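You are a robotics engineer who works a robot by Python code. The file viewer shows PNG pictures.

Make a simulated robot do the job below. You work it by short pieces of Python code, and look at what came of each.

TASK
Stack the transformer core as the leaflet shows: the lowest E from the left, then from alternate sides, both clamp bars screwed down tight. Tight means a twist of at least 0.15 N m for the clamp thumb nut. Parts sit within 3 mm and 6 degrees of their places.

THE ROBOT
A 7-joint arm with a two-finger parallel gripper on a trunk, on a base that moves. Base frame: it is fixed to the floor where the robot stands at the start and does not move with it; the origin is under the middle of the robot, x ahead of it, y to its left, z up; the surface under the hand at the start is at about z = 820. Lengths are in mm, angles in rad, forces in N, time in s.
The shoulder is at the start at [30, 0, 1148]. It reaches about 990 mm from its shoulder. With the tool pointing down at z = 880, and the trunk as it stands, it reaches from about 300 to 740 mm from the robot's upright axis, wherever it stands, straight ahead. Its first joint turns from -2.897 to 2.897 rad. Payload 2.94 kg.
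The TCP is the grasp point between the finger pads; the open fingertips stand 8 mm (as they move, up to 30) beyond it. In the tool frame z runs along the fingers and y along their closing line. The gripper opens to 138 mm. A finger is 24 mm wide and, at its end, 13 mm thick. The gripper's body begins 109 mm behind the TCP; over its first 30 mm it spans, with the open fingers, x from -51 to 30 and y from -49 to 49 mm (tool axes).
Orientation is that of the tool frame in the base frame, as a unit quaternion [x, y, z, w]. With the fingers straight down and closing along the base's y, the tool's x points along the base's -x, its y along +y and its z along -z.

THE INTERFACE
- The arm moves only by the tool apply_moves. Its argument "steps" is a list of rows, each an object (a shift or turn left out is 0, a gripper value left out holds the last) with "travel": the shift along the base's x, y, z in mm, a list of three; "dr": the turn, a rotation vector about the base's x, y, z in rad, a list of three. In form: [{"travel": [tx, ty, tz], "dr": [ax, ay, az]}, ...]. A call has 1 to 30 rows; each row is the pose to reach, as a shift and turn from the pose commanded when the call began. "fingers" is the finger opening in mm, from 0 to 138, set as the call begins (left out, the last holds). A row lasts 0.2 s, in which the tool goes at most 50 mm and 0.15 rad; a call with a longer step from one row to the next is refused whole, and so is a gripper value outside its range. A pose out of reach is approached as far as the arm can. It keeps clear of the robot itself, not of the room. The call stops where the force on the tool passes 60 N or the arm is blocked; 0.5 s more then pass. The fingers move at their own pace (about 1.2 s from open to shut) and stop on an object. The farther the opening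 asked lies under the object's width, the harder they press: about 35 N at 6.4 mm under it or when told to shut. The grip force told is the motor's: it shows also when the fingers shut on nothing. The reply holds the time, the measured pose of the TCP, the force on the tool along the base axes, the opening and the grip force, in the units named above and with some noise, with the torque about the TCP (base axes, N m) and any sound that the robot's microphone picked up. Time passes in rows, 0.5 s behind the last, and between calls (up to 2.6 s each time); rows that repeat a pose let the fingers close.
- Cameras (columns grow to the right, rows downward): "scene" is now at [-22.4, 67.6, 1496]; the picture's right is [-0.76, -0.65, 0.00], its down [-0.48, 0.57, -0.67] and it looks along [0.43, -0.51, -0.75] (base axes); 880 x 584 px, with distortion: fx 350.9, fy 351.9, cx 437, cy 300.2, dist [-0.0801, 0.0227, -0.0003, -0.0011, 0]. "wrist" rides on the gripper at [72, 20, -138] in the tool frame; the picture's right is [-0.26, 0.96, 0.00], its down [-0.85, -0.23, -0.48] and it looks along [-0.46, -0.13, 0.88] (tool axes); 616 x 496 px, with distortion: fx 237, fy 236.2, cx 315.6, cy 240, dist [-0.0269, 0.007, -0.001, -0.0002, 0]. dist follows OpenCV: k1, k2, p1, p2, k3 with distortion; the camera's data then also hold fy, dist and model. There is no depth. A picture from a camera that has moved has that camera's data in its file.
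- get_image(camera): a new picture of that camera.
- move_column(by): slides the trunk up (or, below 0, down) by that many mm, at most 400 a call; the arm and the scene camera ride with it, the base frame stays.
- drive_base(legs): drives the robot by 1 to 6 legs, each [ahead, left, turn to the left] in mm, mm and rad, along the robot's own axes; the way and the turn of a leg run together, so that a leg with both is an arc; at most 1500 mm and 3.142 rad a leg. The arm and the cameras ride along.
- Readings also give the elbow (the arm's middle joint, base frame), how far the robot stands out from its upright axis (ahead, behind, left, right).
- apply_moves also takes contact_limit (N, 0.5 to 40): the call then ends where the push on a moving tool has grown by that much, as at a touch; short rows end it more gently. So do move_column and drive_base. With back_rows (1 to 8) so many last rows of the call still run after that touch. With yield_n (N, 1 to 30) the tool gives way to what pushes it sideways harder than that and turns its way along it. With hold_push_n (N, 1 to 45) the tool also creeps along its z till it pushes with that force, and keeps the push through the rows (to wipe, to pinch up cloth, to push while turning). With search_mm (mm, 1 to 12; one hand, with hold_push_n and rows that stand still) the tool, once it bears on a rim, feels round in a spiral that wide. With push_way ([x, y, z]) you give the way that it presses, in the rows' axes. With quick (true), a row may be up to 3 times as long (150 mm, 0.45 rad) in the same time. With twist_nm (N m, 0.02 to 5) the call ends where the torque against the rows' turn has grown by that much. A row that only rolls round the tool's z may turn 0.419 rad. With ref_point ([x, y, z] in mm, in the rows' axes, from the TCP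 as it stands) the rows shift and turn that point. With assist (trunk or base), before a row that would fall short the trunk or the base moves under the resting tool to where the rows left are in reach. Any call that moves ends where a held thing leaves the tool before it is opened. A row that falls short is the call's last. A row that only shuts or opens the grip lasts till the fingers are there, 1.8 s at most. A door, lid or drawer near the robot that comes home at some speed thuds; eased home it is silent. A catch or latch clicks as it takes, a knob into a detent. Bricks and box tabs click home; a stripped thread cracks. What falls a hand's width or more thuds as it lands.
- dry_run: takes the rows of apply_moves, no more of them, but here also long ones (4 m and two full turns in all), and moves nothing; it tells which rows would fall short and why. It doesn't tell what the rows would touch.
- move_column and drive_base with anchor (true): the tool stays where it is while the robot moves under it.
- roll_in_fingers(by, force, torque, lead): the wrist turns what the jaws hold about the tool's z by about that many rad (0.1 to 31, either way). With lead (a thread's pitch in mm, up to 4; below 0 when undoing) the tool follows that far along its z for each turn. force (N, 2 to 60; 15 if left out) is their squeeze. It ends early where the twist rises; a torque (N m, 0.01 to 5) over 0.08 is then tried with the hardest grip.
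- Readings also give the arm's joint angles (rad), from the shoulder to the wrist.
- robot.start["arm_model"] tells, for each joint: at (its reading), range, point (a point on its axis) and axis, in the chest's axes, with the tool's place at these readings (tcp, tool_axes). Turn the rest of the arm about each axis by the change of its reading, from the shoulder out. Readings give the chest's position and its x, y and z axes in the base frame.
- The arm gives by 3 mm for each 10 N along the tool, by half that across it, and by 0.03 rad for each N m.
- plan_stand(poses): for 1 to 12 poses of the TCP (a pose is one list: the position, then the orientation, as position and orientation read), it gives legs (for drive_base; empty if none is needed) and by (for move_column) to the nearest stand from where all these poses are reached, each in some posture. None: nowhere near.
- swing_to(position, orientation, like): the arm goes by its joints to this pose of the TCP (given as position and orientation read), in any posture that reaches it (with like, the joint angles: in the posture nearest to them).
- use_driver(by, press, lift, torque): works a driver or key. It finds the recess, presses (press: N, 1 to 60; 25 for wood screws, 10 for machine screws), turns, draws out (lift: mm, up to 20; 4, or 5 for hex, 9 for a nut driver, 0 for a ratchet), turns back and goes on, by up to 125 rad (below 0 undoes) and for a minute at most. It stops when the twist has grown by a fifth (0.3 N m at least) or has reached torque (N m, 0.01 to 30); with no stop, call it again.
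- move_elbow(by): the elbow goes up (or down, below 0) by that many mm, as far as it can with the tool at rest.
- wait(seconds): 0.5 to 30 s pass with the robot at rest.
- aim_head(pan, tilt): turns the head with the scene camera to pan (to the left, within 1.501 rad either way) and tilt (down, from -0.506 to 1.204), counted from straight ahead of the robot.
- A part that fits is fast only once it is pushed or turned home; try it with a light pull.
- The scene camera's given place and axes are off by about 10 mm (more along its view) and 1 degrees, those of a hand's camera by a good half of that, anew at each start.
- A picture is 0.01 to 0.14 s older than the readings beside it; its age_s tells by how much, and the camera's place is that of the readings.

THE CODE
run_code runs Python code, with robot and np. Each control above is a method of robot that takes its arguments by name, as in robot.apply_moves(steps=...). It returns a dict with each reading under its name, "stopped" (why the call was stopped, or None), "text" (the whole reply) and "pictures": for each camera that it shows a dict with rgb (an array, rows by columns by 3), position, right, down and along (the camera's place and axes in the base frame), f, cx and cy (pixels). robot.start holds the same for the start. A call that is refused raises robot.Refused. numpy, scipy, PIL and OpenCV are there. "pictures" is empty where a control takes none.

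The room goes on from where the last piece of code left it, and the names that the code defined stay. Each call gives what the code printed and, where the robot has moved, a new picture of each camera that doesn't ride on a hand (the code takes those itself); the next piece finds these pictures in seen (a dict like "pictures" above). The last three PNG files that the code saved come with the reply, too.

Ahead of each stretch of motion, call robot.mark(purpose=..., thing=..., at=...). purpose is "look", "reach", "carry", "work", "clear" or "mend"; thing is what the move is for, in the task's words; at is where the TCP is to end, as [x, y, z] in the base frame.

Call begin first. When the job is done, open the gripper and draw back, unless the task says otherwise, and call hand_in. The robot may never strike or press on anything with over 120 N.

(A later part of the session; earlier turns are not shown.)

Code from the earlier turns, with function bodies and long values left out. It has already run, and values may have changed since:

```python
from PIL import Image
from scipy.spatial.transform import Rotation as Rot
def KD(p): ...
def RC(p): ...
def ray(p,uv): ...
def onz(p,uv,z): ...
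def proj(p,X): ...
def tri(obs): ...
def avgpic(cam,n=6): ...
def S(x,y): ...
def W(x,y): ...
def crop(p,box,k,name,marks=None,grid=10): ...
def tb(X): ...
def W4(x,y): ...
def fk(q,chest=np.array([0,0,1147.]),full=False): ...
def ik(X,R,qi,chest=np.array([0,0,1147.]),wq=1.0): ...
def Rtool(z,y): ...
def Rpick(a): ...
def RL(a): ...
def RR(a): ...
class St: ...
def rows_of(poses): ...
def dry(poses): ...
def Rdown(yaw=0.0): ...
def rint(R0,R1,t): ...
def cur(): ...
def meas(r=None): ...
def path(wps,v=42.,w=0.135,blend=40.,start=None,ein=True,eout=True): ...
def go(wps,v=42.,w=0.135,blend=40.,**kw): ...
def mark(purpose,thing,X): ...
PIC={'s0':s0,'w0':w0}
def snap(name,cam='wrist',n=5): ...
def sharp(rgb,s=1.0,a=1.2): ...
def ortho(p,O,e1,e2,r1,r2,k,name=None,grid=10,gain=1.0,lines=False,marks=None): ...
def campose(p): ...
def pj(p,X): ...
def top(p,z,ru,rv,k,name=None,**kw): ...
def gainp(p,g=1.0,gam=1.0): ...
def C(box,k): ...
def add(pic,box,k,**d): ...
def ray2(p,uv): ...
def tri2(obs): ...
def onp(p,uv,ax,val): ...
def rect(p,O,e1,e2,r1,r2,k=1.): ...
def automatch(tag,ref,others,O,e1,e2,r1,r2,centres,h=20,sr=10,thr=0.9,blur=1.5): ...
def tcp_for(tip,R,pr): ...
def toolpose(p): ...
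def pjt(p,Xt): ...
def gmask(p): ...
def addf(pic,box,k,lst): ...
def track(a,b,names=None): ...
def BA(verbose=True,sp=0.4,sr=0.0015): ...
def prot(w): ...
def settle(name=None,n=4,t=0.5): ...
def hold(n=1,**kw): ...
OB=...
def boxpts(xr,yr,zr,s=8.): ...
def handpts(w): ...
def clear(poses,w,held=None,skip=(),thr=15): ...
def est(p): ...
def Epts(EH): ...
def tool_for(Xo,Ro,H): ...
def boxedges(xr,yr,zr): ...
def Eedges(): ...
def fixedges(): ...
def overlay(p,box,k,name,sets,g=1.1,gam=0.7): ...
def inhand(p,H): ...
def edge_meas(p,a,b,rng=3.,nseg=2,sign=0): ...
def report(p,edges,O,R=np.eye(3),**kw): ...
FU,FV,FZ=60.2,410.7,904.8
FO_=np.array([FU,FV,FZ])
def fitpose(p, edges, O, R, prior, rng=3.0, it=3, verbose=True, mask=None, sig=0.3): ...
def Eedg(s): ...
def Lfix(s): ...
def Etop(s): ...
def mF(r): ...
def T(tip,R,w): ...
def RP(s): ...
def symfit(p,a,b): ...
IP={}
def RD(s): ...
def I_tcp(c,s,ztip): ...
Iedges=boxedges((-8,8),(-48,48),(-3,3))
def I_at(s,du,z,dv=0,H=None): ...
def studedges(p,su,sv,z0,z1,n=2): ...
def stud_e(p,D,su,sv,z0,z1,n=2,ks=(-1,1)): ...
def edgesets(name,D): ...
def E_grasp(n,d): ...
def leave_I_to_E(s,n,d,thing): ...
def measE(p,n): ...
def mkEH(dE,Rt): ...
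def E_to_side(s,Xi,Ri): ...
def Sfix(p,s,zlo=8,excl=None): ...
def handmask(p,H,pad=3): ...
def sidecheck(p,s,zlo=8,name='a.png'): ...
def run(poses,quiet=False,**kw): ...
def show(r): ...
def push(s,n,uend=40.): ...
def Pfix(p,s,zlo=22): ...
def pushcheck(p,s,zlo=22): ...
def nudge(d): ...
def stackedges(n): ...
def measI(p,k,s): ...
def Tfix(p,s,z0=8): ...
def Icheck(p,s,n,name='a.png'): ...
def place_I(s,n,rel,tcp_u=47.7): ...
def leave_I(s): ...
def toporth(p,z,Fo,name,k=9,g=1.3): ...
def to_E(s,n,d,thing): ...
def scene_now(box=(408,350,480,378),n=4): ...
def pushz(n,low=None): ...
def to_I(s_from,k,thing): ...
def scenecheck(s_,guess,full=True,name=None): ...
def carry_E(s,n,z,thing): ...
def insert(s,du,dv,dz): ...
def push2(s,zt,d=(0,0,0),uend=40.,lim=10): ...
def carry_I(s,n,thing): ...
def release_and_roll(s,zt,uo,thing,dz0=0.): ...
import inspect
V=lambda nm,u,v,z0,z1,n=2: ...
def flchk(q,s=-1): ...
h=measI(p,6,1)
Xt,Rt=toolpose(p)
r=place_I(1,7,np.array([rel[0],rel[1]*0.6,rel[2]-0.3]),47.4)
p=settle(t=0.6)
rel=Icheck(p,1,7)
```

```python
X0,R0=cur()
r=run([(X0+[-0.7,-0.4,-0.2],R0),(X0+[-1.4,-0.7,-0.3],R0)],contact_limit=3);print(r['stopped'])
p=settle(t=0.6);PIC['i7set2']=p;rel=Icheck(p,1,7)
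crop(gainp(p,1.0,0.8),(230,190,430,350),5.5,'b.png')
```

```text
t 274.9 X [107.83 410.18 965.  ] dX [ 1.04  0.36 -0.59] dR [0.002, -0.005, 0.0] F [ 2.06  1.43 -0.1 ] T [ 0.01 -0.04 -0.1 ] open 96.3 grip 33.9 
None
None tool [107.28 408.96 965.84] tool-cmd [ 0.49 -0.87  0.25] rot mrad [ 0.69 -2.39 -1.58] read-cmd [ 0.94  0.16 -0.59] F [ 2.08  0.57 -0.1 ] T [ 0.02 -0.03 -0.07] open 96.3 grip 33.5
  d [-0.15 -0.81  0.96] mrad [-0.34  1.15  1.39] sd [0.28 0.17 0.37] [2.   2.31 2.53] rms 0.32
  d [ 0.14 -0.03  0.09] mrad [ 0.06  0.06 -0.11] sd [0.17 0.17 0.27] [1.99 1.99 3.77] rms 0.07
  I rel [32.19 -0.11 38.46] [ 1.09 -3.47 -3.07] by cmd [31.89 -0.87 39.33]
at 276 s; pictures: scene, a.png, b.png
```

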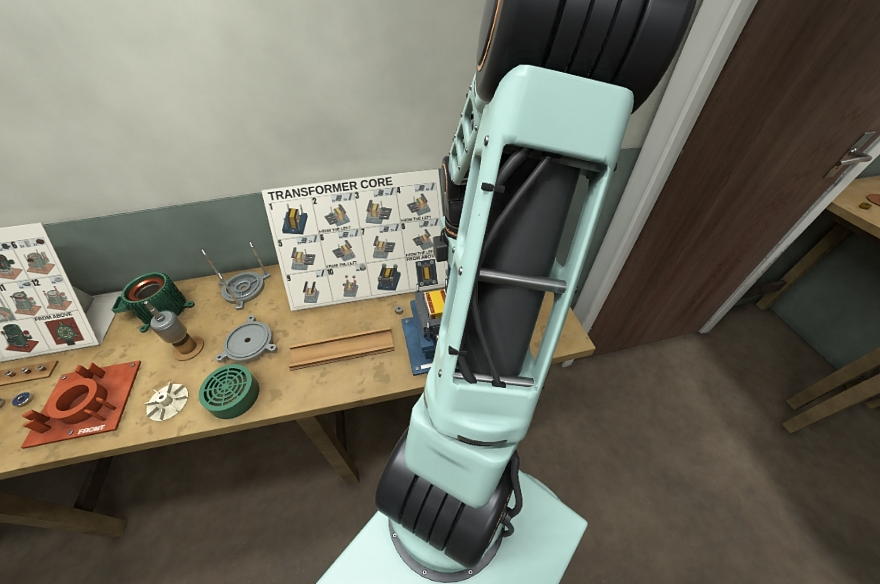

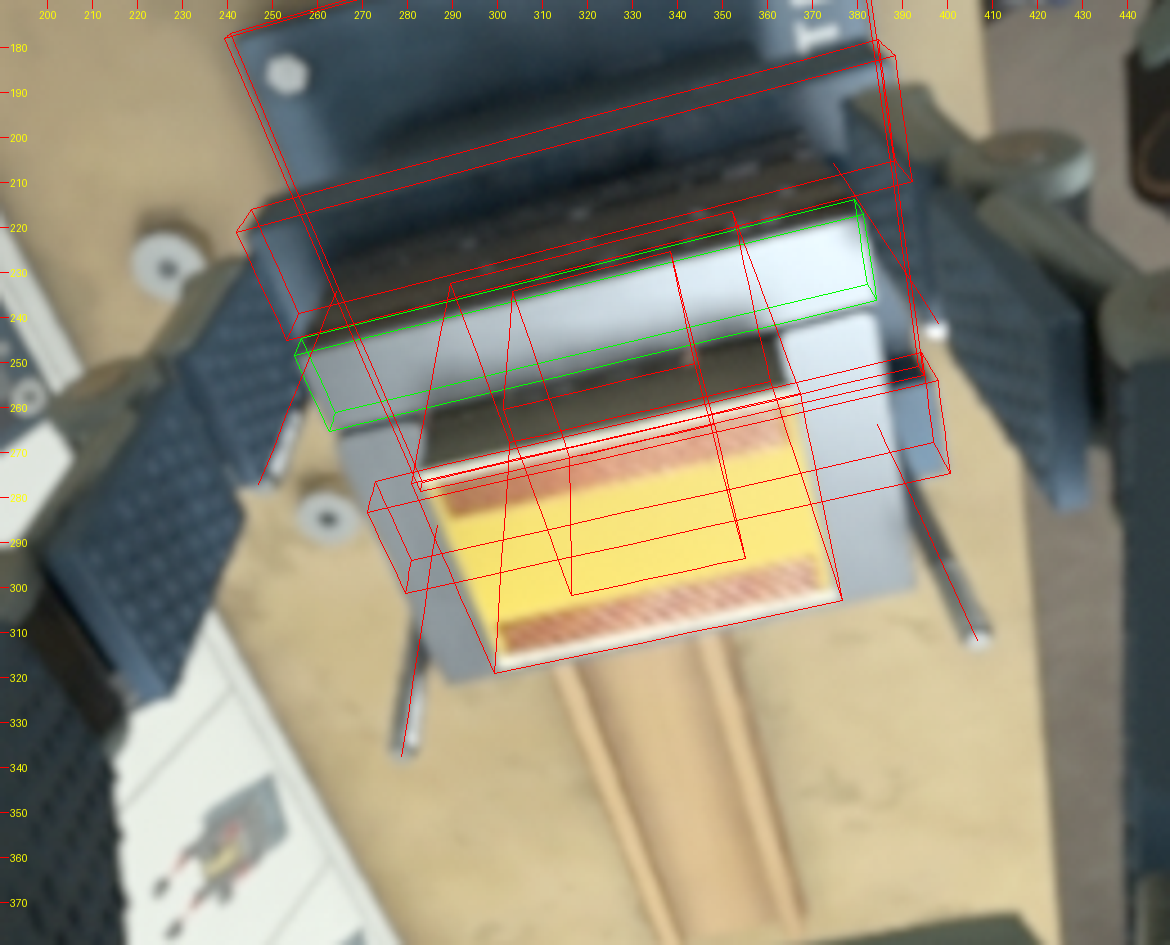

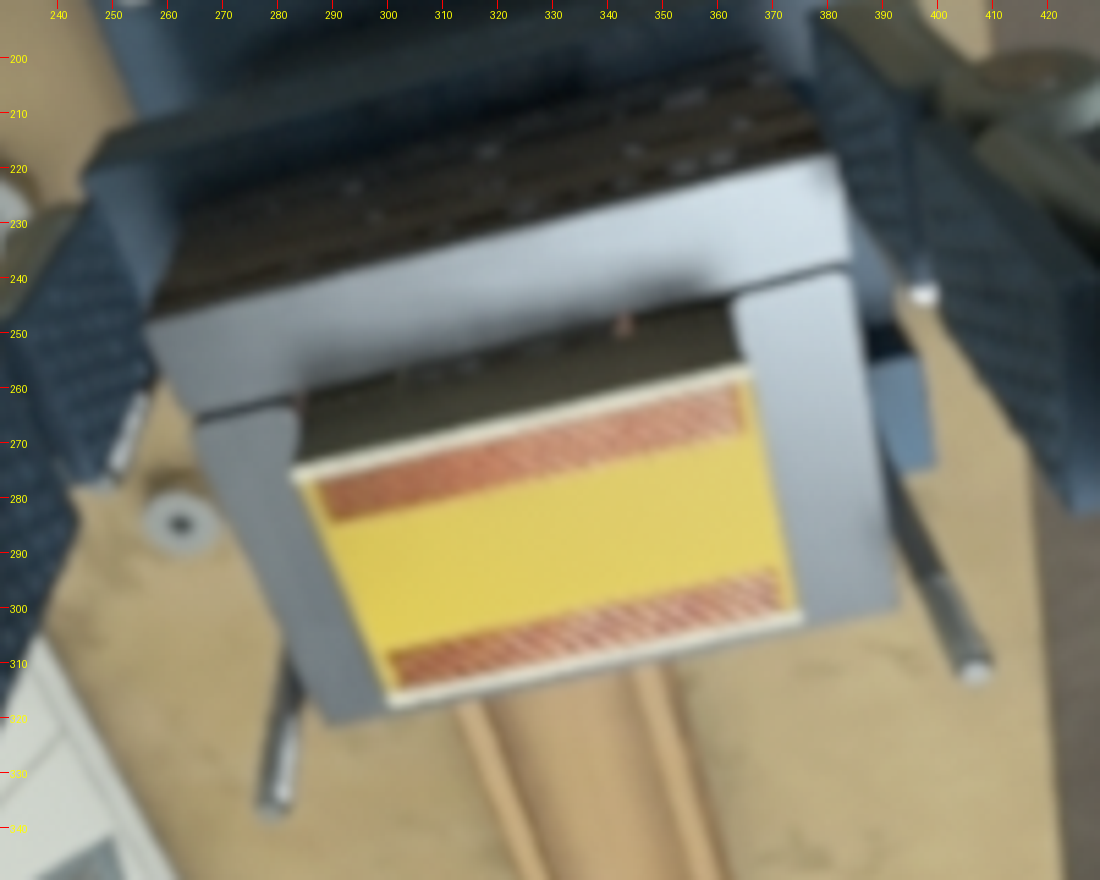

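```python
for k,q in PIC.items():
    if k.startswith('s'): continue
    o=tb(q['position']);uv=pj(q,np.array([[211,397,838],[211,501,838],[251,395,838],[251,499,838]],float))
    vis=((uv[:,0]>0)&(uv[:,0]<616)&(uv[:,1]>0)&(uv[:,1]<380)).sum()
    front=(np.array([230,450,838])-o)@tb(q['along'])
    if vis>=3 and front>0: print(k,o.round(0),uv.round(0).tolist())
ortho(gainp(p,1.2,0.7),[0,0,838],[1,0,0],[0,1,0],(180,290),(370,530),6.5,'a.png',grid=10)
```

```text
w0 [ 185.  226. 1403.] [[276.0, 181.0], [264.0, 219.0], [260.0, 174.0], [249.0, 213.0]]
w1 [  52.  285. 1146.] [[192.0, 147.0], [232.0, 206.0], [163.0, 154.0], [208.0, 211.0]]
w2 [ 168.  352. 1106.] [[252.0, 65.0], [288.0, 164.0], [210.0, 76.0], [257.0, 171.0]]
l1 [-181.  299.  934.] [[374.0, 88.0], [380.0, 155.0], [368.0, 81.0], [373.0, 145.0]]
l2 [-157.  295.  906.] [[359.0, 98.0], [366.0, 166.0], [353.0, 91.0], [361.0, 155.0]]
l3 [-138.  299.  891.] [[351.0, 103.0], [361.0, 173.0], [346.0, 95.0], [356.0, 161.0]]
l4 [-177.  339.  907.] [[368.0, 138.0], [378.0, 201.0], [362.0, 135.0], [372.0, 193.0]]
l5 [-160.  339.  906.] [[369.0, 140.0], [380.0, 205.0], [364.0, 136.0], [374.0, 197.0]]
l6 [-178.  391.  989.] [[333.0, 207.0], [276.0, 222.0], [333.0, 200.0], [280.0, 214.0]]
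l7 [-149.  390.  989.] [[335.0, 214.0], [274.0, 229.0], [334.0, 205.0], [278.0, 220.0]]
i3 [ 192.  390. 1073.] [[300.0, 86.0], [187.0, 123.0], [287.0, 25.0], [164.0, 69.0]]
i4 [ 181.  390. 1068.] [[294.0, 70.0], [177.0, 110.0], [280.0, 5.0], [152.0, 53.0]]
r1 [293. 297. 949.] [[166.0, 305.0], [246.0, 365.0], [130.0, 379.0], [238.0, 419.0]]
i6 [ -70.  430. 1076.] [[344.0, 330.0], [416.0, 316.0], [348.0, 348.0], [417.0, 335.0]]
i7 [ -60.  432. 1071.] [[343.0, 329.0], [418.0, 314.0], [348.0, 348.0], [419.0, 334.0]]
i8 [ -76.  431. 1144.] [[340.0, 300.0], [401.0, 287.0], [344.0, 317.0], [402.0, 305.0]]
l8 [-176.  300.  913.] [[361.0, 90.0], [369.0, 157.0], [355.0, 83.0], [364.0, 147.0]]
l9 [-135.  297.  902.] [[361.0, 100.0], [369.0, 170.0], [354.0, 91.0], [363.0, 158.0]]
l10 [-176.  392.  997.] [[335.0, 210.0], [278.0, 225.0], [334.0, 202.0], [282.0, 216.0]]
l11 [-148.  392.  997.] [[336.0, 217.0], [276.0, 232.0], [336.0, 208.0], [280.0, 222.0]]
i10 [ 193.  387. 1087.] [[297.0, 90.0], [191.0, 126.0], [284.0, 34.0], [170.0, 76.0]]
i11 [ 180.  392. 1079.] [[296.0, 70.0], [184.0, 109.0], [282.0, 8.0], [161.0, 54.0]]
i12 [ 196.  393. 1148.] [[305.0, 96.0], [220.0, 124.0], [296.0, 52.0], [206.0, 84.0]]
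i14 [ -72.  430. 1090.] [[343.0, 324.0], [413.0, 309.0], [347.0, 341.0], [413.0, 328.0]]
i15 [ -59.  431. 1086.] [[340.0, 320.0], [412.0, 305.0], [345.0, 338.0], [413.0, 324.0]]
i16 [ -74.  430. 1149.] [[340.0, 298.0], [401.0, 284.0], [344.0, 314.0], [402.0, 302.0]]
l12 [-174.  298.  916.] [[365.0, 91.0], [373.0, 158.0], [359.0, 84.0], [367.0, 148.0]]
l13 [-129.  298.  914.] [[371.0, 99.0], [378.0, 171.0], [364.0, 91.0], [372.0, 159.0]]
l14 [-172.  391.  996.] [[335.0, 211.0], [278.0, 226.0], [334.0, 203.0], [281.0, 217.0]]
l15 [-149.  391.  996.] [[337.0, 217.0], [276.0, 232.0], [336.0, 207.0], [280.0, 222.0]]
i18 [ 192.  391. 1099.] [[303.0, 89.0], [201.0, 122.0], [291.0, 35.0], [182.0, 75.0]]
_tmp [ 179.  389. 1105.] [[296.0, 75.0], [194.0, 109.0], [284.0, 20.0], [175.0, 61.0]]
i7hover [ 192.  391. 1111.] [[302.0, 90.0], [205.0, 122.0], [292.0, 40.0], [187.0, 77.0]]
i7set [ 181.  393. 1104.] [[300.0, 76.0], [198.0, 110.0], [288.0, 21.0], [179.0, 61.0]]
i7set2 [ 179.  389. 1105.] [[296.0, 75.0], [194.0, 109.0], [284.0, 20.0], [175.0, 61.0]]
at 276 s; pictures: a.png
```

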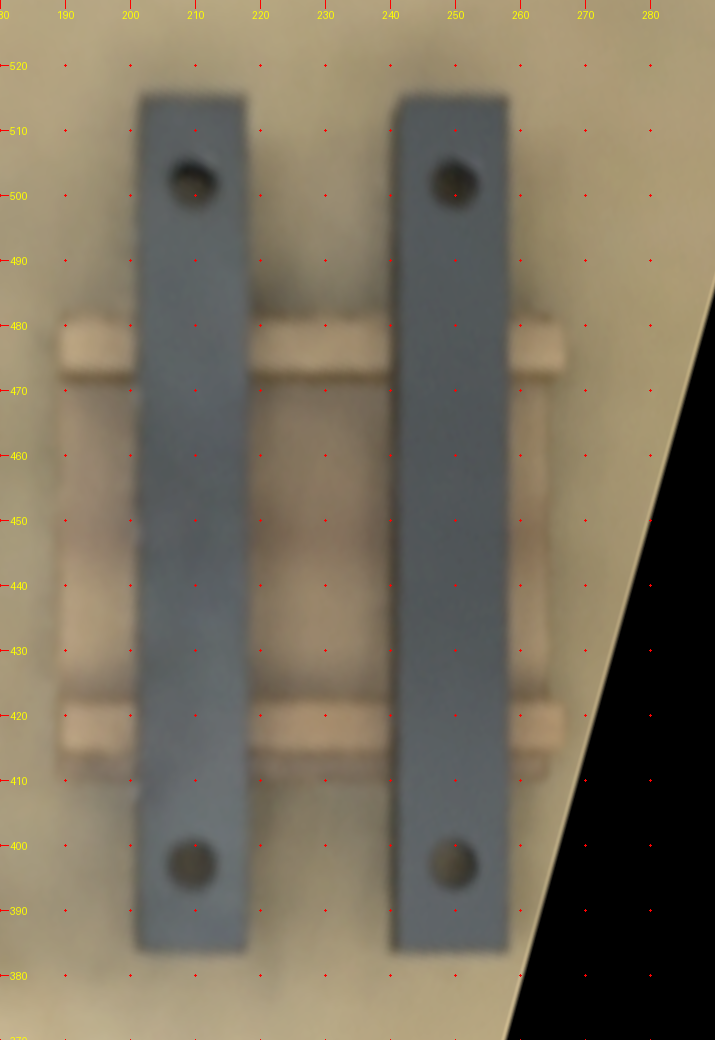

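```python
ims=[]
for k in ['i7set2','i3','i12','i6','i15','i16','w2']:
    ims.append(ortho(gainp(PIC[k],1.2,0.7),[0,0,838],[1,0,0],[0,1,0],(190,270),(375,525),3,None,grid=10))
W_=Image.new('RGB',(240*4,900))
for i,im in enumerate(ims): W_.paste(im,((i%4)*240,(i//4)*450))
W_=W_.resize((1200,1125),Image.BICUBIC);W_.save('a.png')
def blob(q,X,r=5.5,z=838,k=4):
    im=np.array(ortho(q,[0,0,z],[1,0,0],[0,1,0],(X[0]-8,X[0]+8),(X[1]-8,X[1]+8),k,None,grid=0)).astype(float)
    g=im[...,2]-0.3*im[...,0];a=(np.arange(16*k)+.5)/k-8;U,Vv=np.meshgrid(a,-a);c=np.zeros(2)
    for it in range(5):
        rr=np.hypot(U-c[0],Vv-c[1]);bg=np.median(g[(rr>r-0.5)&(rr<r+1)]);w=np.clip(bg-g,0,None)*(rr<r);w=np.clip(w,0,np.percentile(w[rr<3],40));c=np.array([(w*U).sum(),(w*Vv).sum()])/w.sum()
    return np.r_[np.array(X[:2])+c,z]
HO={}
for nm,X in {'1n':(209.5,397),'1f':(209.5,501.5),'2n':(249.7,397),'2f':(249.7,501.5)}.items():
    obs=[]
    for k in ['i7set2','i7hover','i3','i12','i18','w2','i6','i15','i16','i8']:
        q=PIC[k];c=blob(q,X);obs.append((q,pj(q,c)[0]))
        if nm=='1n' or nm=='2f': print(nm,k,c)
    HO[nm]=tri2(obs);print(nm,HO[nm])
```

```text
1n i7set2 [209.49 396.8  838.  ]
1n i7hover [208.92 398.09 838.  ]
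1n i3 [209.83 397.51 838.  ]
1n i12 [209.24 398.5  838.  ]
1n i18 [208.7  398.42 838.  ]
1n w2 [211.48 399.53 838.  ]
code105:11: RuntimeWarning: invalid value encountered in divide
  rr=np.hypot(U-c[0],Vv-c[1]);bg=np.median(g[(rr>r-0.5)&(rr<r+1)]);w=np.clip(bg-g,0,None)*(rr<r);w=np.clip(w,0,np.percentile(w[rr<3],40));c=np.array([(w*U).sum(),(w*Vv).sum()])/w.sum()
numpy/_core/fromnumeric.py:3860: RuntimeWarning: Mean of empty slice.
  return _methods._mean(a, axis=axis, dtype=dtype,
numpy/_core/_methods.py:144: RuntimeWarning: invalid value encountered in scalar divide
  ret = ret.dtype.type(ret / rcount)
Traceback (most recent call last):
  File "code105", line 17, in <module>
    q=PIC[k];c=blob(q,X);obs.append((q,pj(q,c)[0]))
               ~~~~^^^^^
  File "code105", line 11, in blob
    rr=np.hypot(U-c[0],Vv-c[1]);bg=np.median(g[(rr>r-0.5)&(rr<r+1)]);w=np.clip(bg-g,0,None)*(rr<r);w=np.clip(w,0,np.percentile(w[rr<3],40));c=np.array([(w*U).sum(),(w*Vv).sum()])/w.sum()
                                                                                                                 ~~~~~~~~~~~~~^^^^^^^^^^^^
IndexError: index -1 is out of bounds for axis 0 with size 0
at 276 s; pictures: a.png
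```

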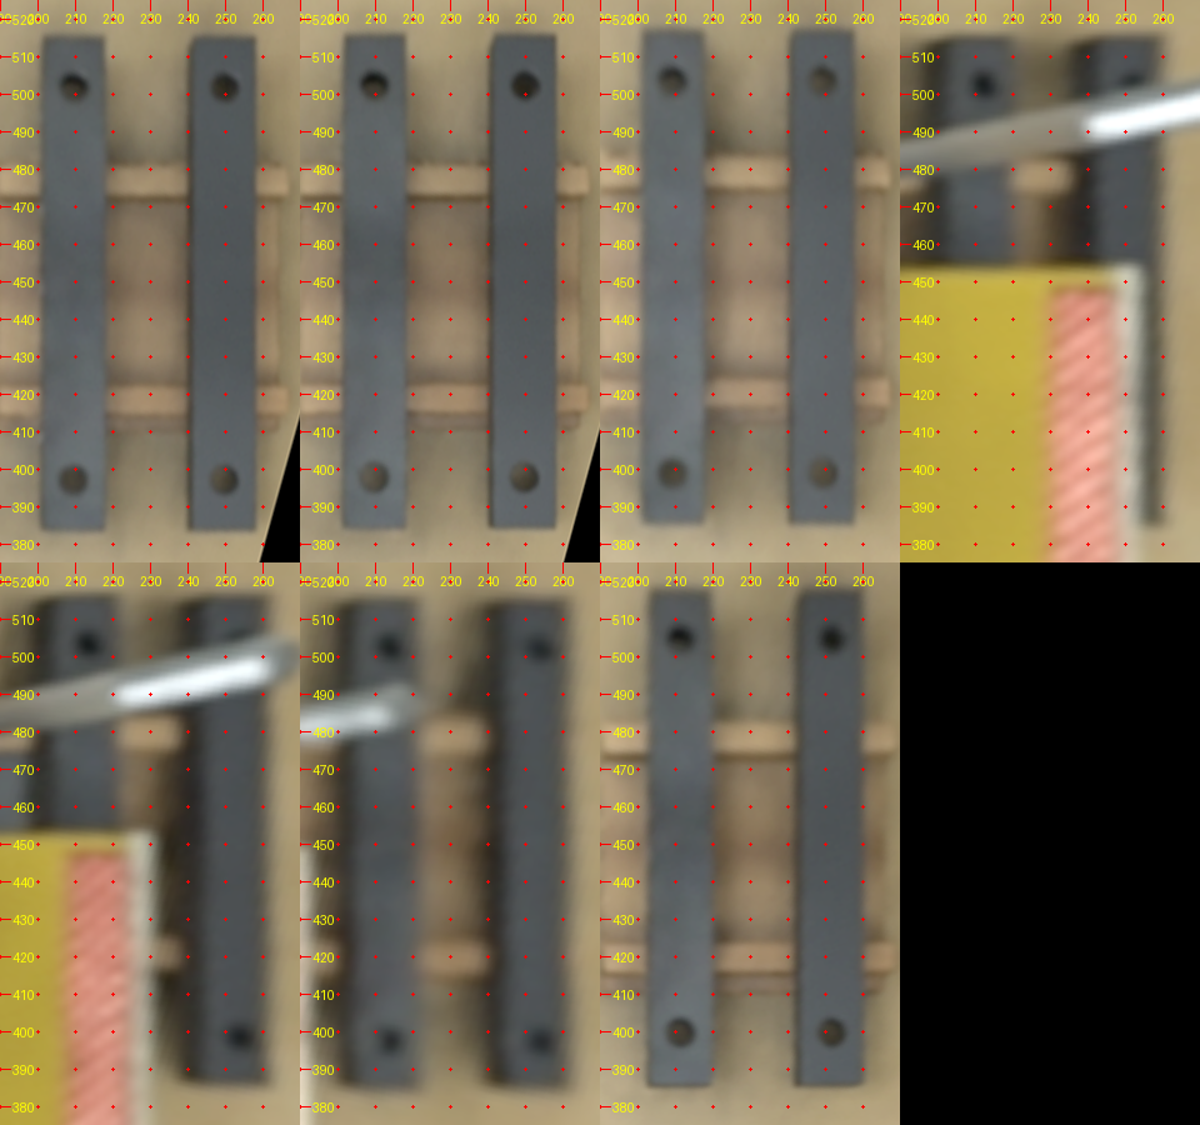

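```python
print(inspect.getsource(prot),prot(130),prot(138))
CB={1:np.array([209.5,450.0,840.]),2:np.array([249.6,449.8,840.])}
OB['Crest']=((188,268),(410,482),(820,840))
X0,R0=cur();Xg=np.r_[CB[1][:2],830+prot(130)]
pl=[(X0,R0)]+path([(X0+[6,0,4],R0,4),(X0+[45,6,14],R0,22),(Xg+[-6,-4,95],R0,45),(Xg+[0,0,26],R0)],v=34)
pl+=[(Xg+[0,0,dz],R0) for dz in (14,4,0)]
clear(pl[2:],138,thr=15)
for X,R in pl: print(X.round(1))
```

```text
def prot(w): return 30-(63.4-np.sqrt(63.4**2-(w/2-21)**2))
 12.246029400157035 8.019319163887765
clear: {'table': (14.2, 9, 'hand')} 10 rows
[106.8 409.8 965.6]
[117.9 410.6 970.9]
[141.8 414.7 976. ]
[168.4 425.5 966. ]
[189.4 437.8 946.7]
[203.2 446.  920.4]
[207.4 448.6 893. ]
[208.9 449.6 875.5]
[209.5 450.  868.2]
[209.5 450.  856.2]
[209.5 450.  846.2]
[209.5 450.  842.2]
at 276 s; pictures: none, as the robot has not moved
```

```python
mark('clear','I bar of layer 7',pl[2][0])
r=run(pl[:1],fingers=106,quiet=True)
mark('reach','left clamp bar',Xg)
r=run(pl[1:],fingers=138);print(r['stopped'])
p=settle();PIC['c1']=p
Xt,Rt=toolpose(p)
CL,CW,CT=65.,8.,4.
Ctop=[('a',(CW,-60,CT),(CW,60,CT),{'n':4}),('b',(-CW,-60,CT),(-CW,60,CT),{'n':4}),('e1',(-6,CL,CT),(6,CL,CT),{'n':1}),('e2',(-6,-CL,CT),(6,-CL,CT),{'n':1})]
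Cedges=np.array(boxedges((-CW,CW),(-CL,CL),(-CT,CT)))
overlay(p,(150,120,490,360),3.5,'a.png',[(CB[1]-[0,0,4]+Cedges,(0,255,0))])
ortho(gainp(p,1.2,0.7),[0,0,840],[1,0,0],[0,1,0],(180,290),(370,530),6.5,'b.png',grid=10)
```

```text
t 278.7 X [210.17 450.22 840.6 ] dX [ 0.67  0.22 -1.65] dR [0.002, -0.001, 0.003] F [-0.58 -0.06  0.  ] T [-0.   -0.01 -0.01] open 137.9 grip 0.0 
None
None tool [209.61 449.99 841.47] tool-cmd [ 0.11 -0.01 -0.78] rot mrad [ 3.35 -1.32  0.34] read-cmd [ 0.49 -0.04 -1.25] F [ 0.1 -0.3  0.6] T [-0.01  0.01 -0.03] open 137.9 grip 0.0
at 279 s; pictures: scene, a.png, b.png
```

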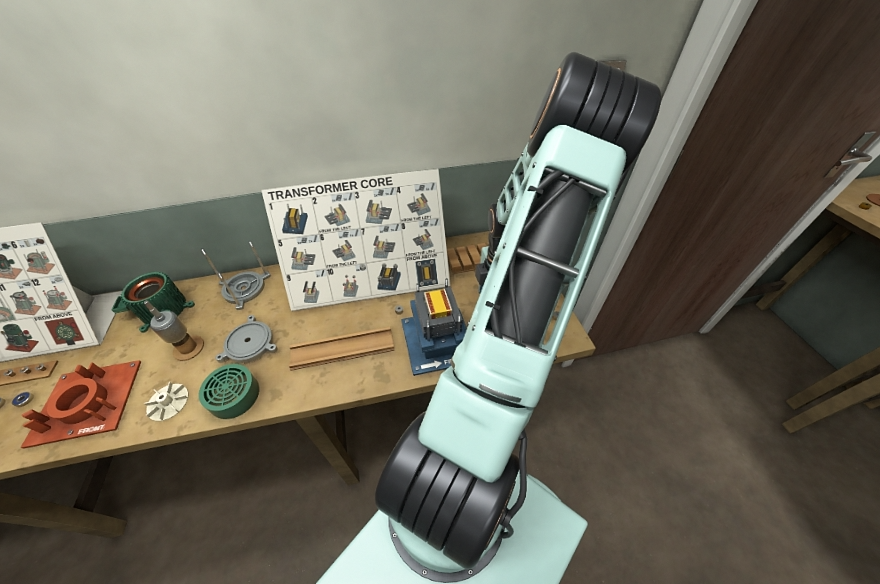

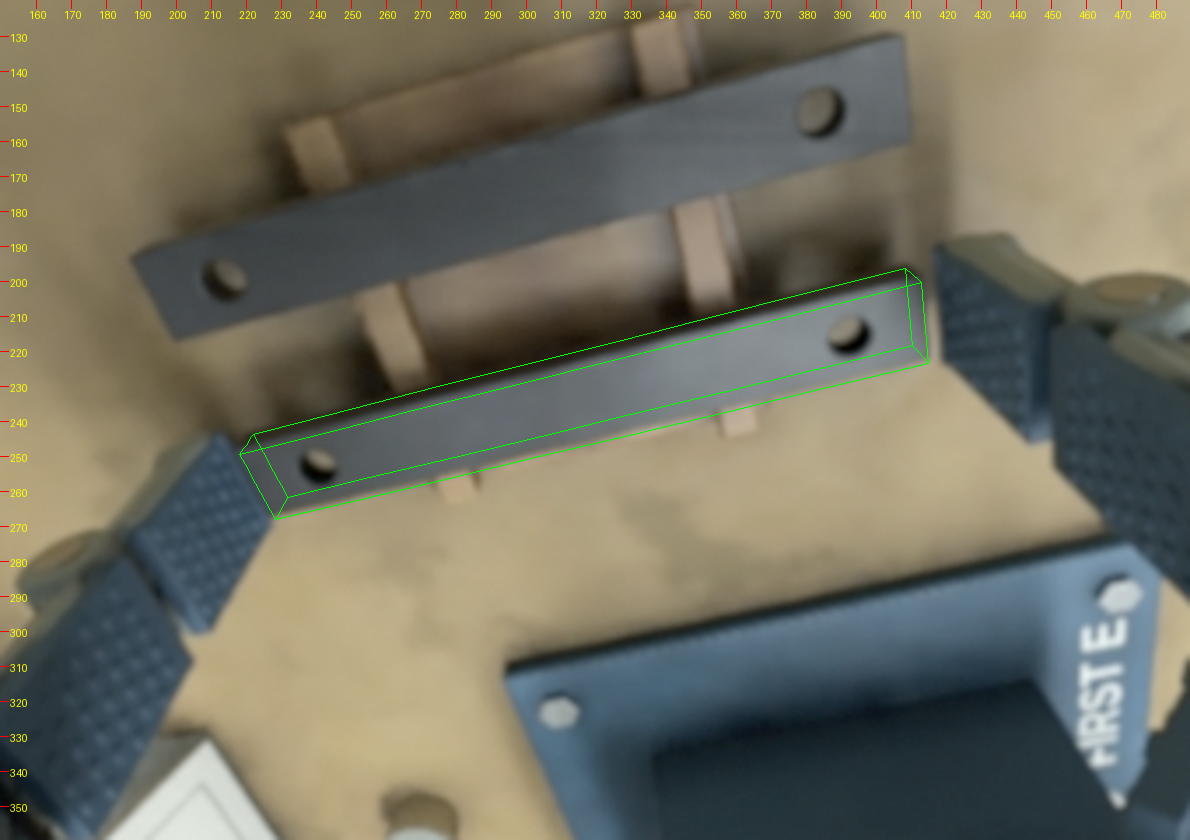

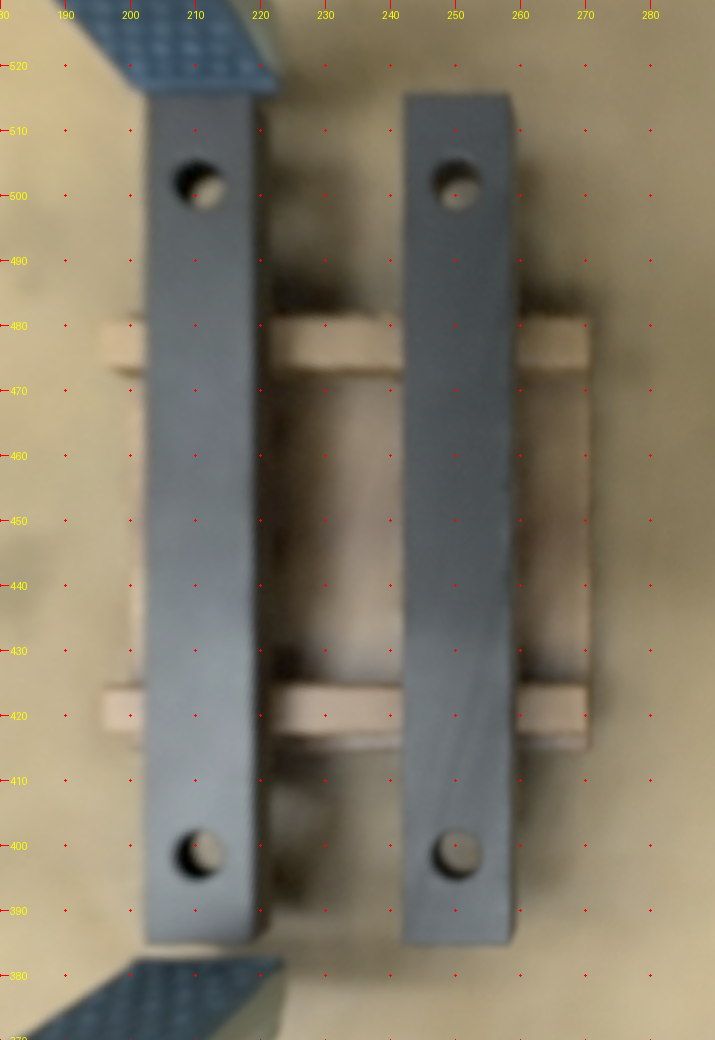

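```python
r=hold(1,fingers=123.5);print(r['opening'],r['gripper_force'])
p=snap('c1g',n=5);p['cmd']=cur()
CL=65.4
Ctop=[('a',(CW,-60,CT),(CW,60,CT),{'n':4}),('b',(-CW,-60,CT),(-CW,60,CT),{'n':4})]
ang=np.linspace(0,2*np.pi,9)
def holeedges(c,rad,z):
    return [('h',(c[0]+rad*np.cos(a-.3)/np.cos(.3)*0.985,c[1]+rad*np.sin(a-.3)/np.cos(.3)*0.985,z),(c[0]+rad*np.cos(a+.3)/np.cos(.3)*0.985,c[1]+rad*np.sin(a+.3)/np.cos(.3)*0.985,z),{'n':1,'w':.6}) for a in ang[:-1]]
Ctop+=holeedges((0,51.6),3.9,CT)+holeedges((0,-51.6),3.9,CT)
Xt,Rt=toolpose(p)
X,R=fitpose(p,Ctop,np.array([210.4,450,836.]),np.eye(3),[2,2,.5,.002,.002,.02],verbose=2,rng=1.8)
h=Rt.T@(X-Xt);print('in hand',h,'yaw',Rot.from_matrix(R@(Rt@RD(1).T).T).as_rotvec()*1e3, X)
def circ(c,rad,z,n=16):
    a=np.linspace(0,2*np.pi,n+1);P=np.c_[c[0]+rad*np.cos(a),c[1]+rad*np.sin(a),np.full(n+1,z)];return np.stack([P[:-1],P[1:]],1)
Cedges=np.concatenate([np.array(boxedges((-CW,CW),(-CL,CL),(-CT,CT))),circ((0,51.6),3.9,4),circ((0,-51.6),3.9,4)])
overlay(p,(190,170,450,300),4.5,'a.png',[(X+Cedges@R.T,(0,255,0))])
```

```text
t 280.3 X [209.92 450.54 840.3 ] dX [ 0.42  0.54 -1.95] dR [0.005, -0.003, 0.0] F [-0.12 -0.04  0.1 ] T [ 0.06 -0.03 -0.05] open 132.1 grip 34.6 
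132.1 34.6
  d [-0.77 -0.57  0.21] mrad [-0.17  0.44  4.08] sd [0.17 0.13 0.31] [2.   2.07 2.45] rms 0.37
   [('a', -0.13), ('a', -0.25), ('a', -0.3), ('a', -0.29), ('b', 1.11), ('b', 0.71), ('b', 0.52), ('b', 0.39), ('h', 0.08), ('h', 0.18), ('h', 0.43), ('h', 0.28), ('h', 0.23), ('h', 0.22), ('h', 0.08), ('h', 0.31), ('h', -0.57), ('h', -0.29), ('h', -0.08), ('h', 0.05), ('h', -0.04), ('h', -0.15), ('h', 0.07), ('h', -0.06)]
in hand [0.97 0.21 5.59] yaw [-5.2   1.82  1.49] [209.63 449.43 836.21]
at 280 s; pictures: scene, a.png
```

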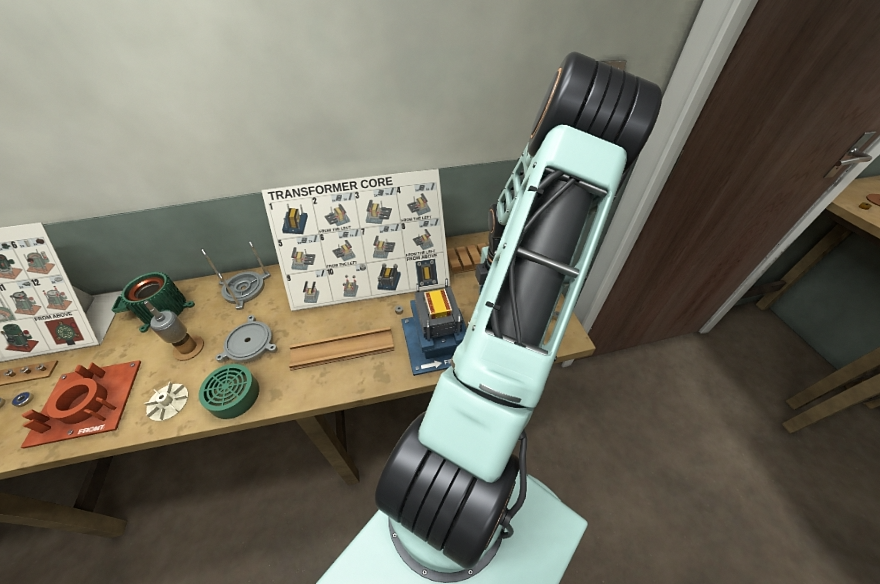

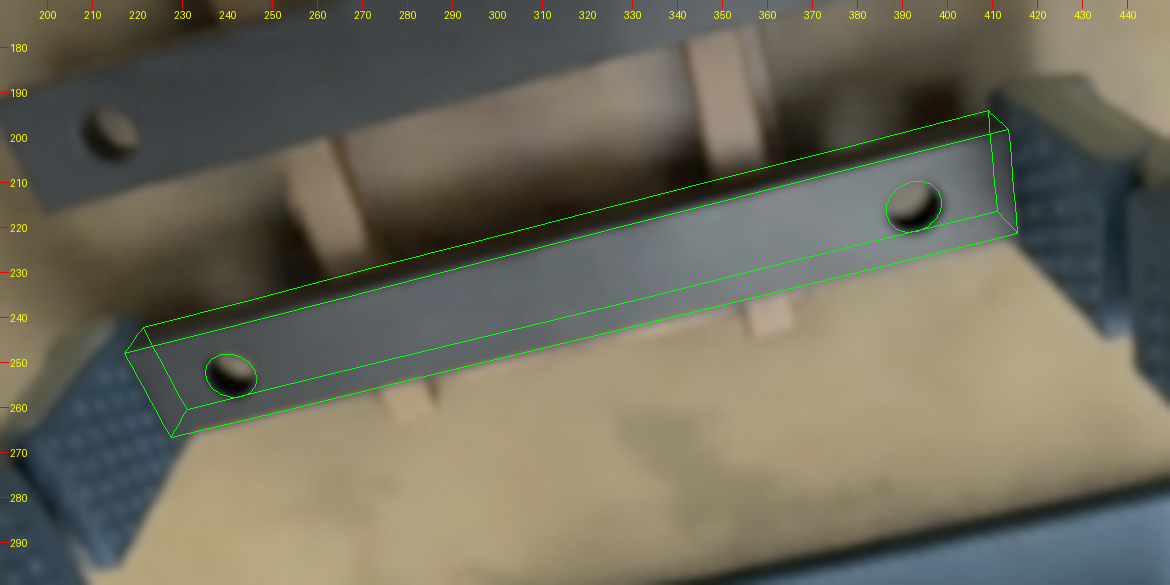

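```python
CH=np.array([h[0],h[1],h[2]])
def C_at(s,z,du=0,dv=0): return np.array([FU+s*32+du,FV+dv,FZ+z])-RD(1)@CH
def carry_C(s,thing):
    X0,R0=cur();Xq=C_at(s,74.5)
    wps=[(X0+[0,0,45],R0,25),([max(X0[0]-40,Xq[0]+70),430,1008],R0,50),(np.r_[Xq[:2],1008],R0,25),(Xq,R0)]
    pl=path(wps,v=36);pl=pl[:-1]+[((pl[-2][0]+3*pl[-1][0])/4,R0),pl[-1]]
    clear(pl[1:],132,CH+boxpts((-8,8),(-66,66),(-4,4)),thr=20)
    mark('carry',thing,C_at(s,46))
    return run(pl)
r=carry_C(-1,'left clamp bar');print(r['stopped'])
p=settle(t=0.8);PIC['c2']=p
Xt,Rt=toolpose(p)
X,R=fitpose(p,Ctop,Xt+Rt@CH,Rt@RD(1).T,[1,1,.3,.002,.002,.01],verbose=1,rng=1.8)
overlay(p,(190,100,450,330),4.5,'a.png',[(X+Cedges@R.T,(0,255,0)),(fixedges()+(Xt-p['cmd'][0]),(255,0,0))])
crop(gainp(p,1.1,0.8),(190,100,450,330),4.5,'b.png')
```

```text
clear: {'coil': (14.4, 11, 'held'), 'Crest': (12.1, 0, 'held'), 'stud-1-1': (9.3, 11, 'held'), 'stud-1+1': (9.3, 11, 'held')} 12 rows
t 283.2 X [ 28.56 412.11 983.9 ] dX [ 1.34  1.2  -0.99] dR [0.004, -0.002, 0.0] F [-0.58 -0.56 -0.3 ] T [-0.02 -0.    0.02] open 132.1 grip 34.5 
None
None tool [ 26.69 411.61 984.63] tool-cmd [-0.54  0.7  -0.26] rot mrad [ 3.49 -0.52  2.56] read-cmd [ 1.56  1.24 -0.79] F [ 0.48 -0.64 -0.8 ] T [-0.04  0.02  0.01] open 132.1 grip 34.7
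  d [-0.04 -0.17  0.06] mrad [-0.2   0.39 -2.78] sd [0.15 0.15 0.24] [2.   2.05 2.43] rms 0.38
at 284 s; pictures: scene, a.png, b.png
```

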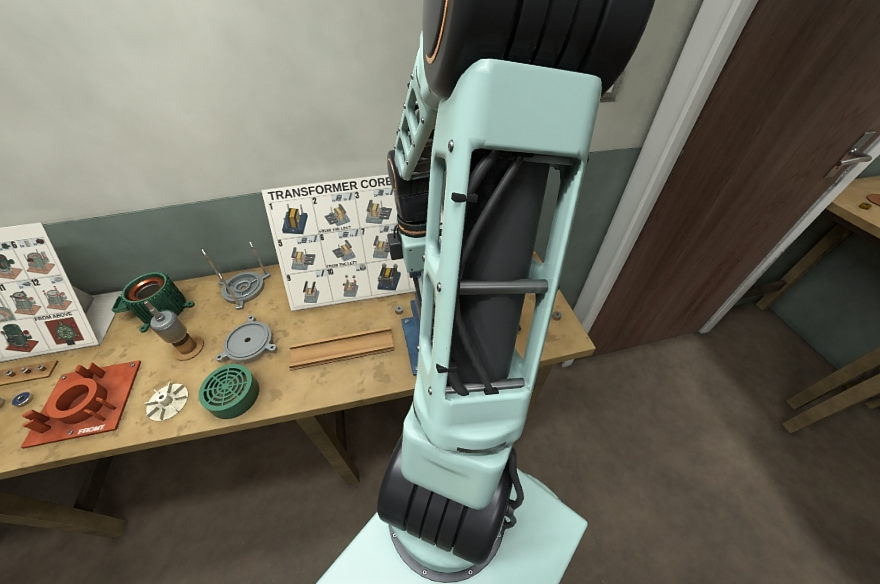

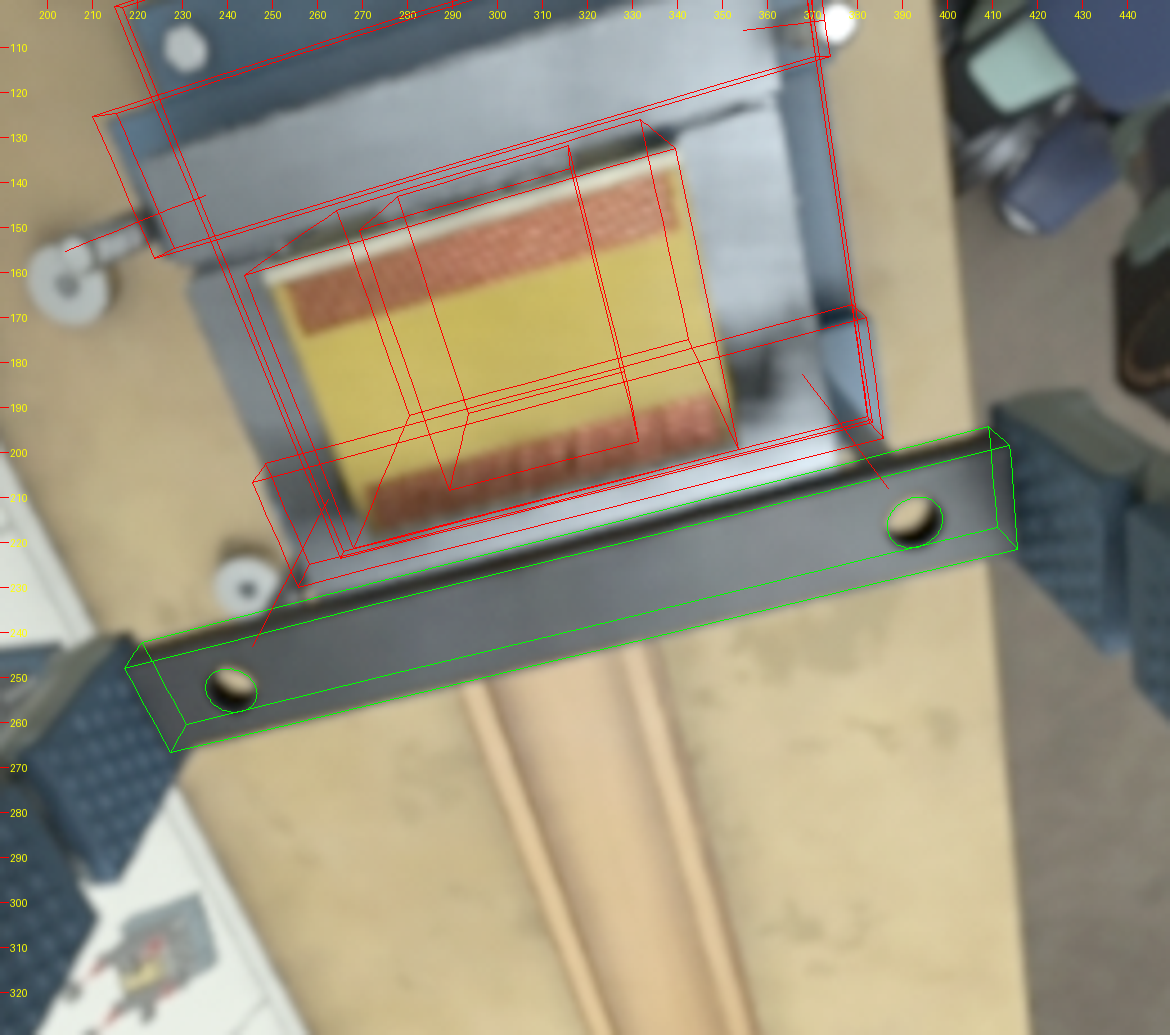

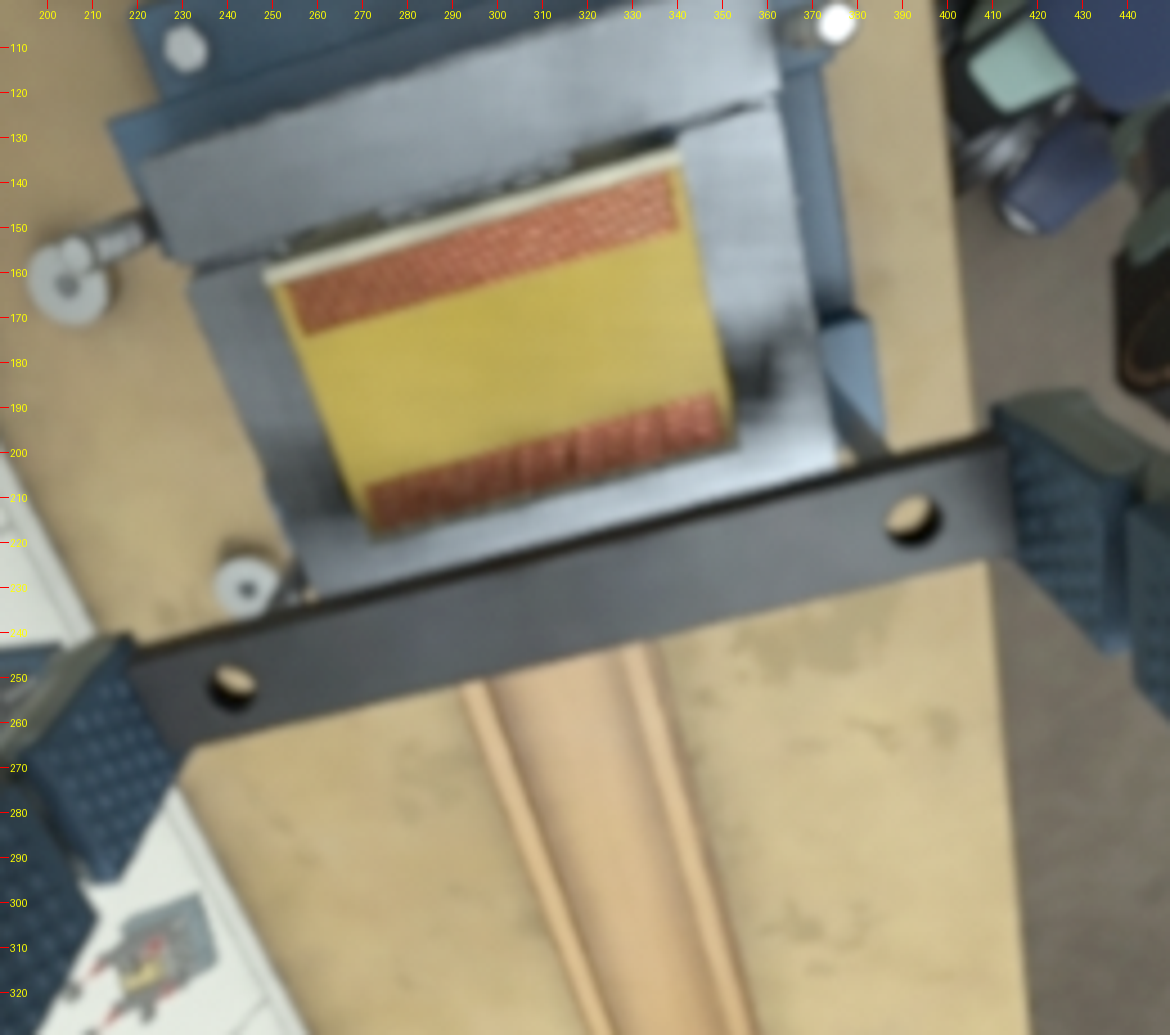

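```python
def CoilTop():
    return [('tR',(22.6,-27,58.2),(22.6,27,58.2),{'n':3}),('tL',(-22.3,-27,58.2),(-22.3,27,58.2),{'n':3}),('tN',(-19,-30.6,58.2),(19,-30.6,58.2),{'n':3}),('tF',(-19,30.6,58.2),(19,30.6,58.2),{'n':3})]
Fo,Fr=fitpose(p,CoilTop(),FO_+(Xt-p['cmd'][0])+[0,-1.8,0],np.eye(3),[1.5,1.5,.8,.002,.002,.005],verbose=2,rng=2)
rel=Fr.T@(X-Fo);print('bar rel',rel,Rot.from_matrix(Fr.T@R).as_rotvec()*1e3,Fo-FO_)
for uv in [(375.3,104.5),(206.5,155.5)]: print(Fr.T@(onp(p,uv,2,Fo[2]+64.5)-Fo))
L=[]
for su in(-1,1):
  for sv in(-1,1):
    L+=list(circ((32*su,51.7*sv),2.6,64.5))+list(circ((32*su,51.7*sv),2.6,46))
L=np.array(L)
overlay(p,(190,90,430,280),5,'a.png',[(X+Cedges@R.T,(0,255,0)),(Fo+np.array(boxedges((-22.5,22.5),(-30.6,30.6),(58.2,58.2)))@Fr.T,(255,0,0)),(Fo+L@Fr.T,(0,255,255)),(Fo+np.array(boxedges((-40,40),(-48,48),(42,42)))@Fr.T,(255,0,255))])
```

```text
d [-0.94  0.45 -1.38] mrad [-0.23  0.24 -0.41] sd [0.18 0.16 0.46] [2.01 2.01 3.8 ] rms 0.22
   [('tR', -0.23), ('tR', -0.03), ('tR', -0.14), ('tL', 0.13), ('tL', 0.18), ('tL', 0.24), ('tN', 0.19), ('tN', 0.34), ('tN', 0.09), ('tF', -0.04), ('tF', -0.39), ('tF', -0.32)]
bar rel [-31.11   1.17  75.93] [ 3.52 -0.38  0.2 ] [-1.48 -0.65 -1.64]
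[ 32.27 -52.3   64.5 ]
[32.33 52.45 64.52]
at 284 s; pictures: a.png
```

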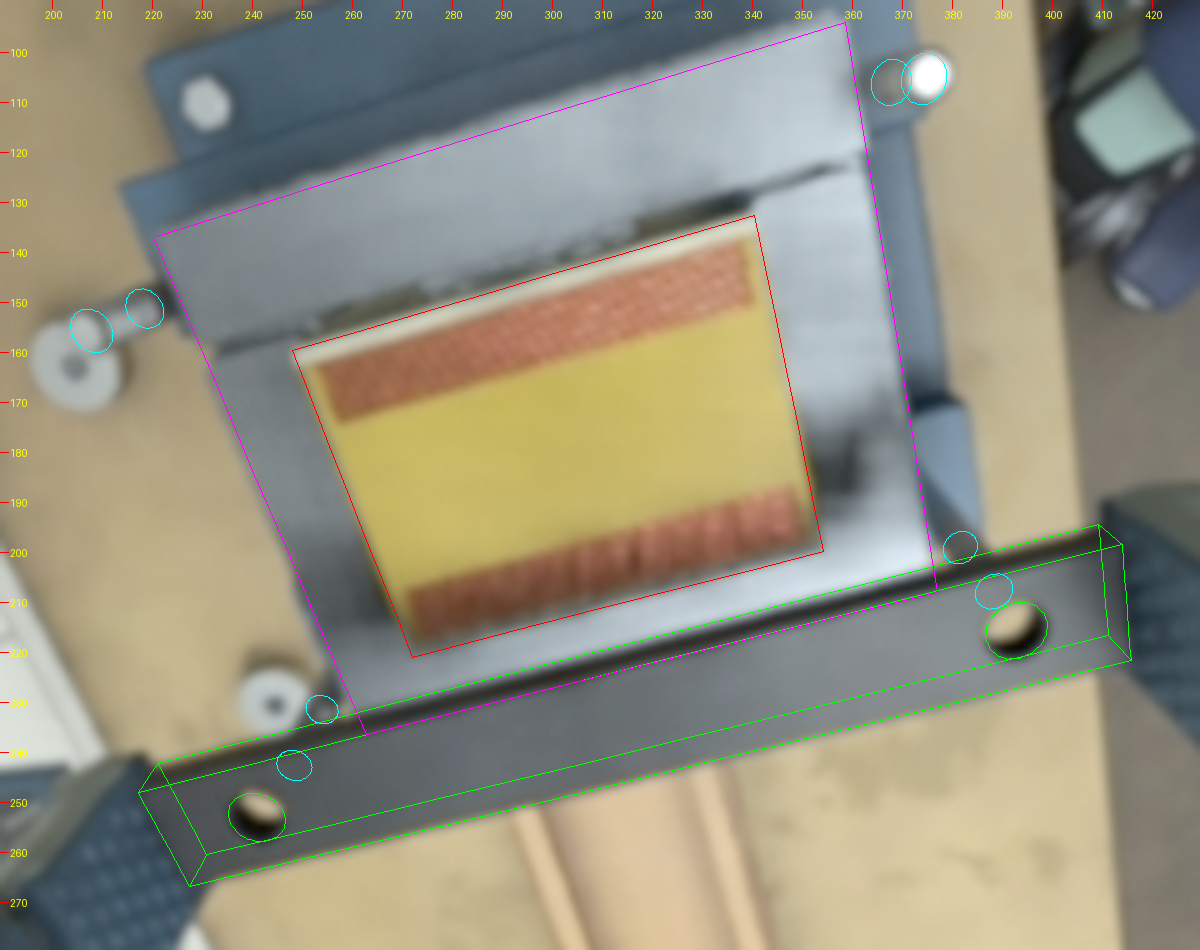

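```python
X0,R0=cur();d=np.array([-0.5,-0.85,0])
pl=[(X0+d+[0,0,-z],R0) for z in (1.5,4,7,10,15,20,24.5,27.5,29,29.8)]
r=run(pl,contact_limit=5);print(r['stopped'])
p=settle(t=0.6);PIC['c3']=p
def Ccheck(p,guess=(0,0,0)):
    Xt,Rt=toolpose(p)
    X,R=fitpose(p,Ctop,Xt+Rt@CH,Rt@RD(1).T,[1,1,.3,.002,.002,.01],verbose=1,rng=1.8)
    Fo,Fr=fitpose(p,CoilTop(),FO_+(Xt-p['cmd'][0])+guess,np.eye(3),[1.5,1.5,.6,.002,.002,.005],verbose=1,rng=2.5)
    rel=Fr.T@(X-Fo);print('bar rel',rel,Rot.from_matrix(Fr.T@R).as_rotvec()*1e3,Fo-FO_)
    return rel,X,R,Fo,Fr
rel,X,R,Fo,Fr=Ccheck(p,[0,-1,0])
overlay(p,(190,90,440,290),4.8,'a.png',[(X+Cedges@R.T,(0,255,0)),(Fo+np.array(boxedges((-22.5,22.5),(-30.6,30.6),(58.2,58.2)))@Fr.T,(255,0,0)),(Fo+L@Fr.T,(0,255,255))])
crop(gainp(p,1.1,0.8),(190,90,440,290),4.8,'b.png')
```

```text
t 286.2 X [ 26.87 410.21 955.6 ] dX [0.14 0.14 0.51] dR [0.006, -0.005, 0.0] F [ 0.06 -0.58  3.8 ] T [ 0.06 -0.01 -0.03] open 132.1 grip 34.6 
None
None tool [ 26.96 410.54 957.42] tool-cmd [0.23 0.48 2.33] rot mrad [ 7.55 -0.44  1.92] read-cmd [0.14 0.14 0.51] F [-0.32 -1.24  1.9 ] T [ 0.04 -0.04 -0.04] open 132.1 grip 34.4
  d [-0.01 -0.04  0.14] mrad [-0.18  0.45  1.06] sd [0.19 0.2  0.3 ] [2.   2.07 2.92] rms 0.68
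  d [-0.66  0.14 -2.3 ] mrad [-0.52  0.69  0.23] sd [0.2  0.18 0.58] [2.09 2.17 4.17] rms 0.48
bar rel [-31.88   0.    47.12] [ 7.89 -0.68  2.75] [-0.43 -0.38  0.03]
at 287 s; pictures: scene, a.png, b.png
```

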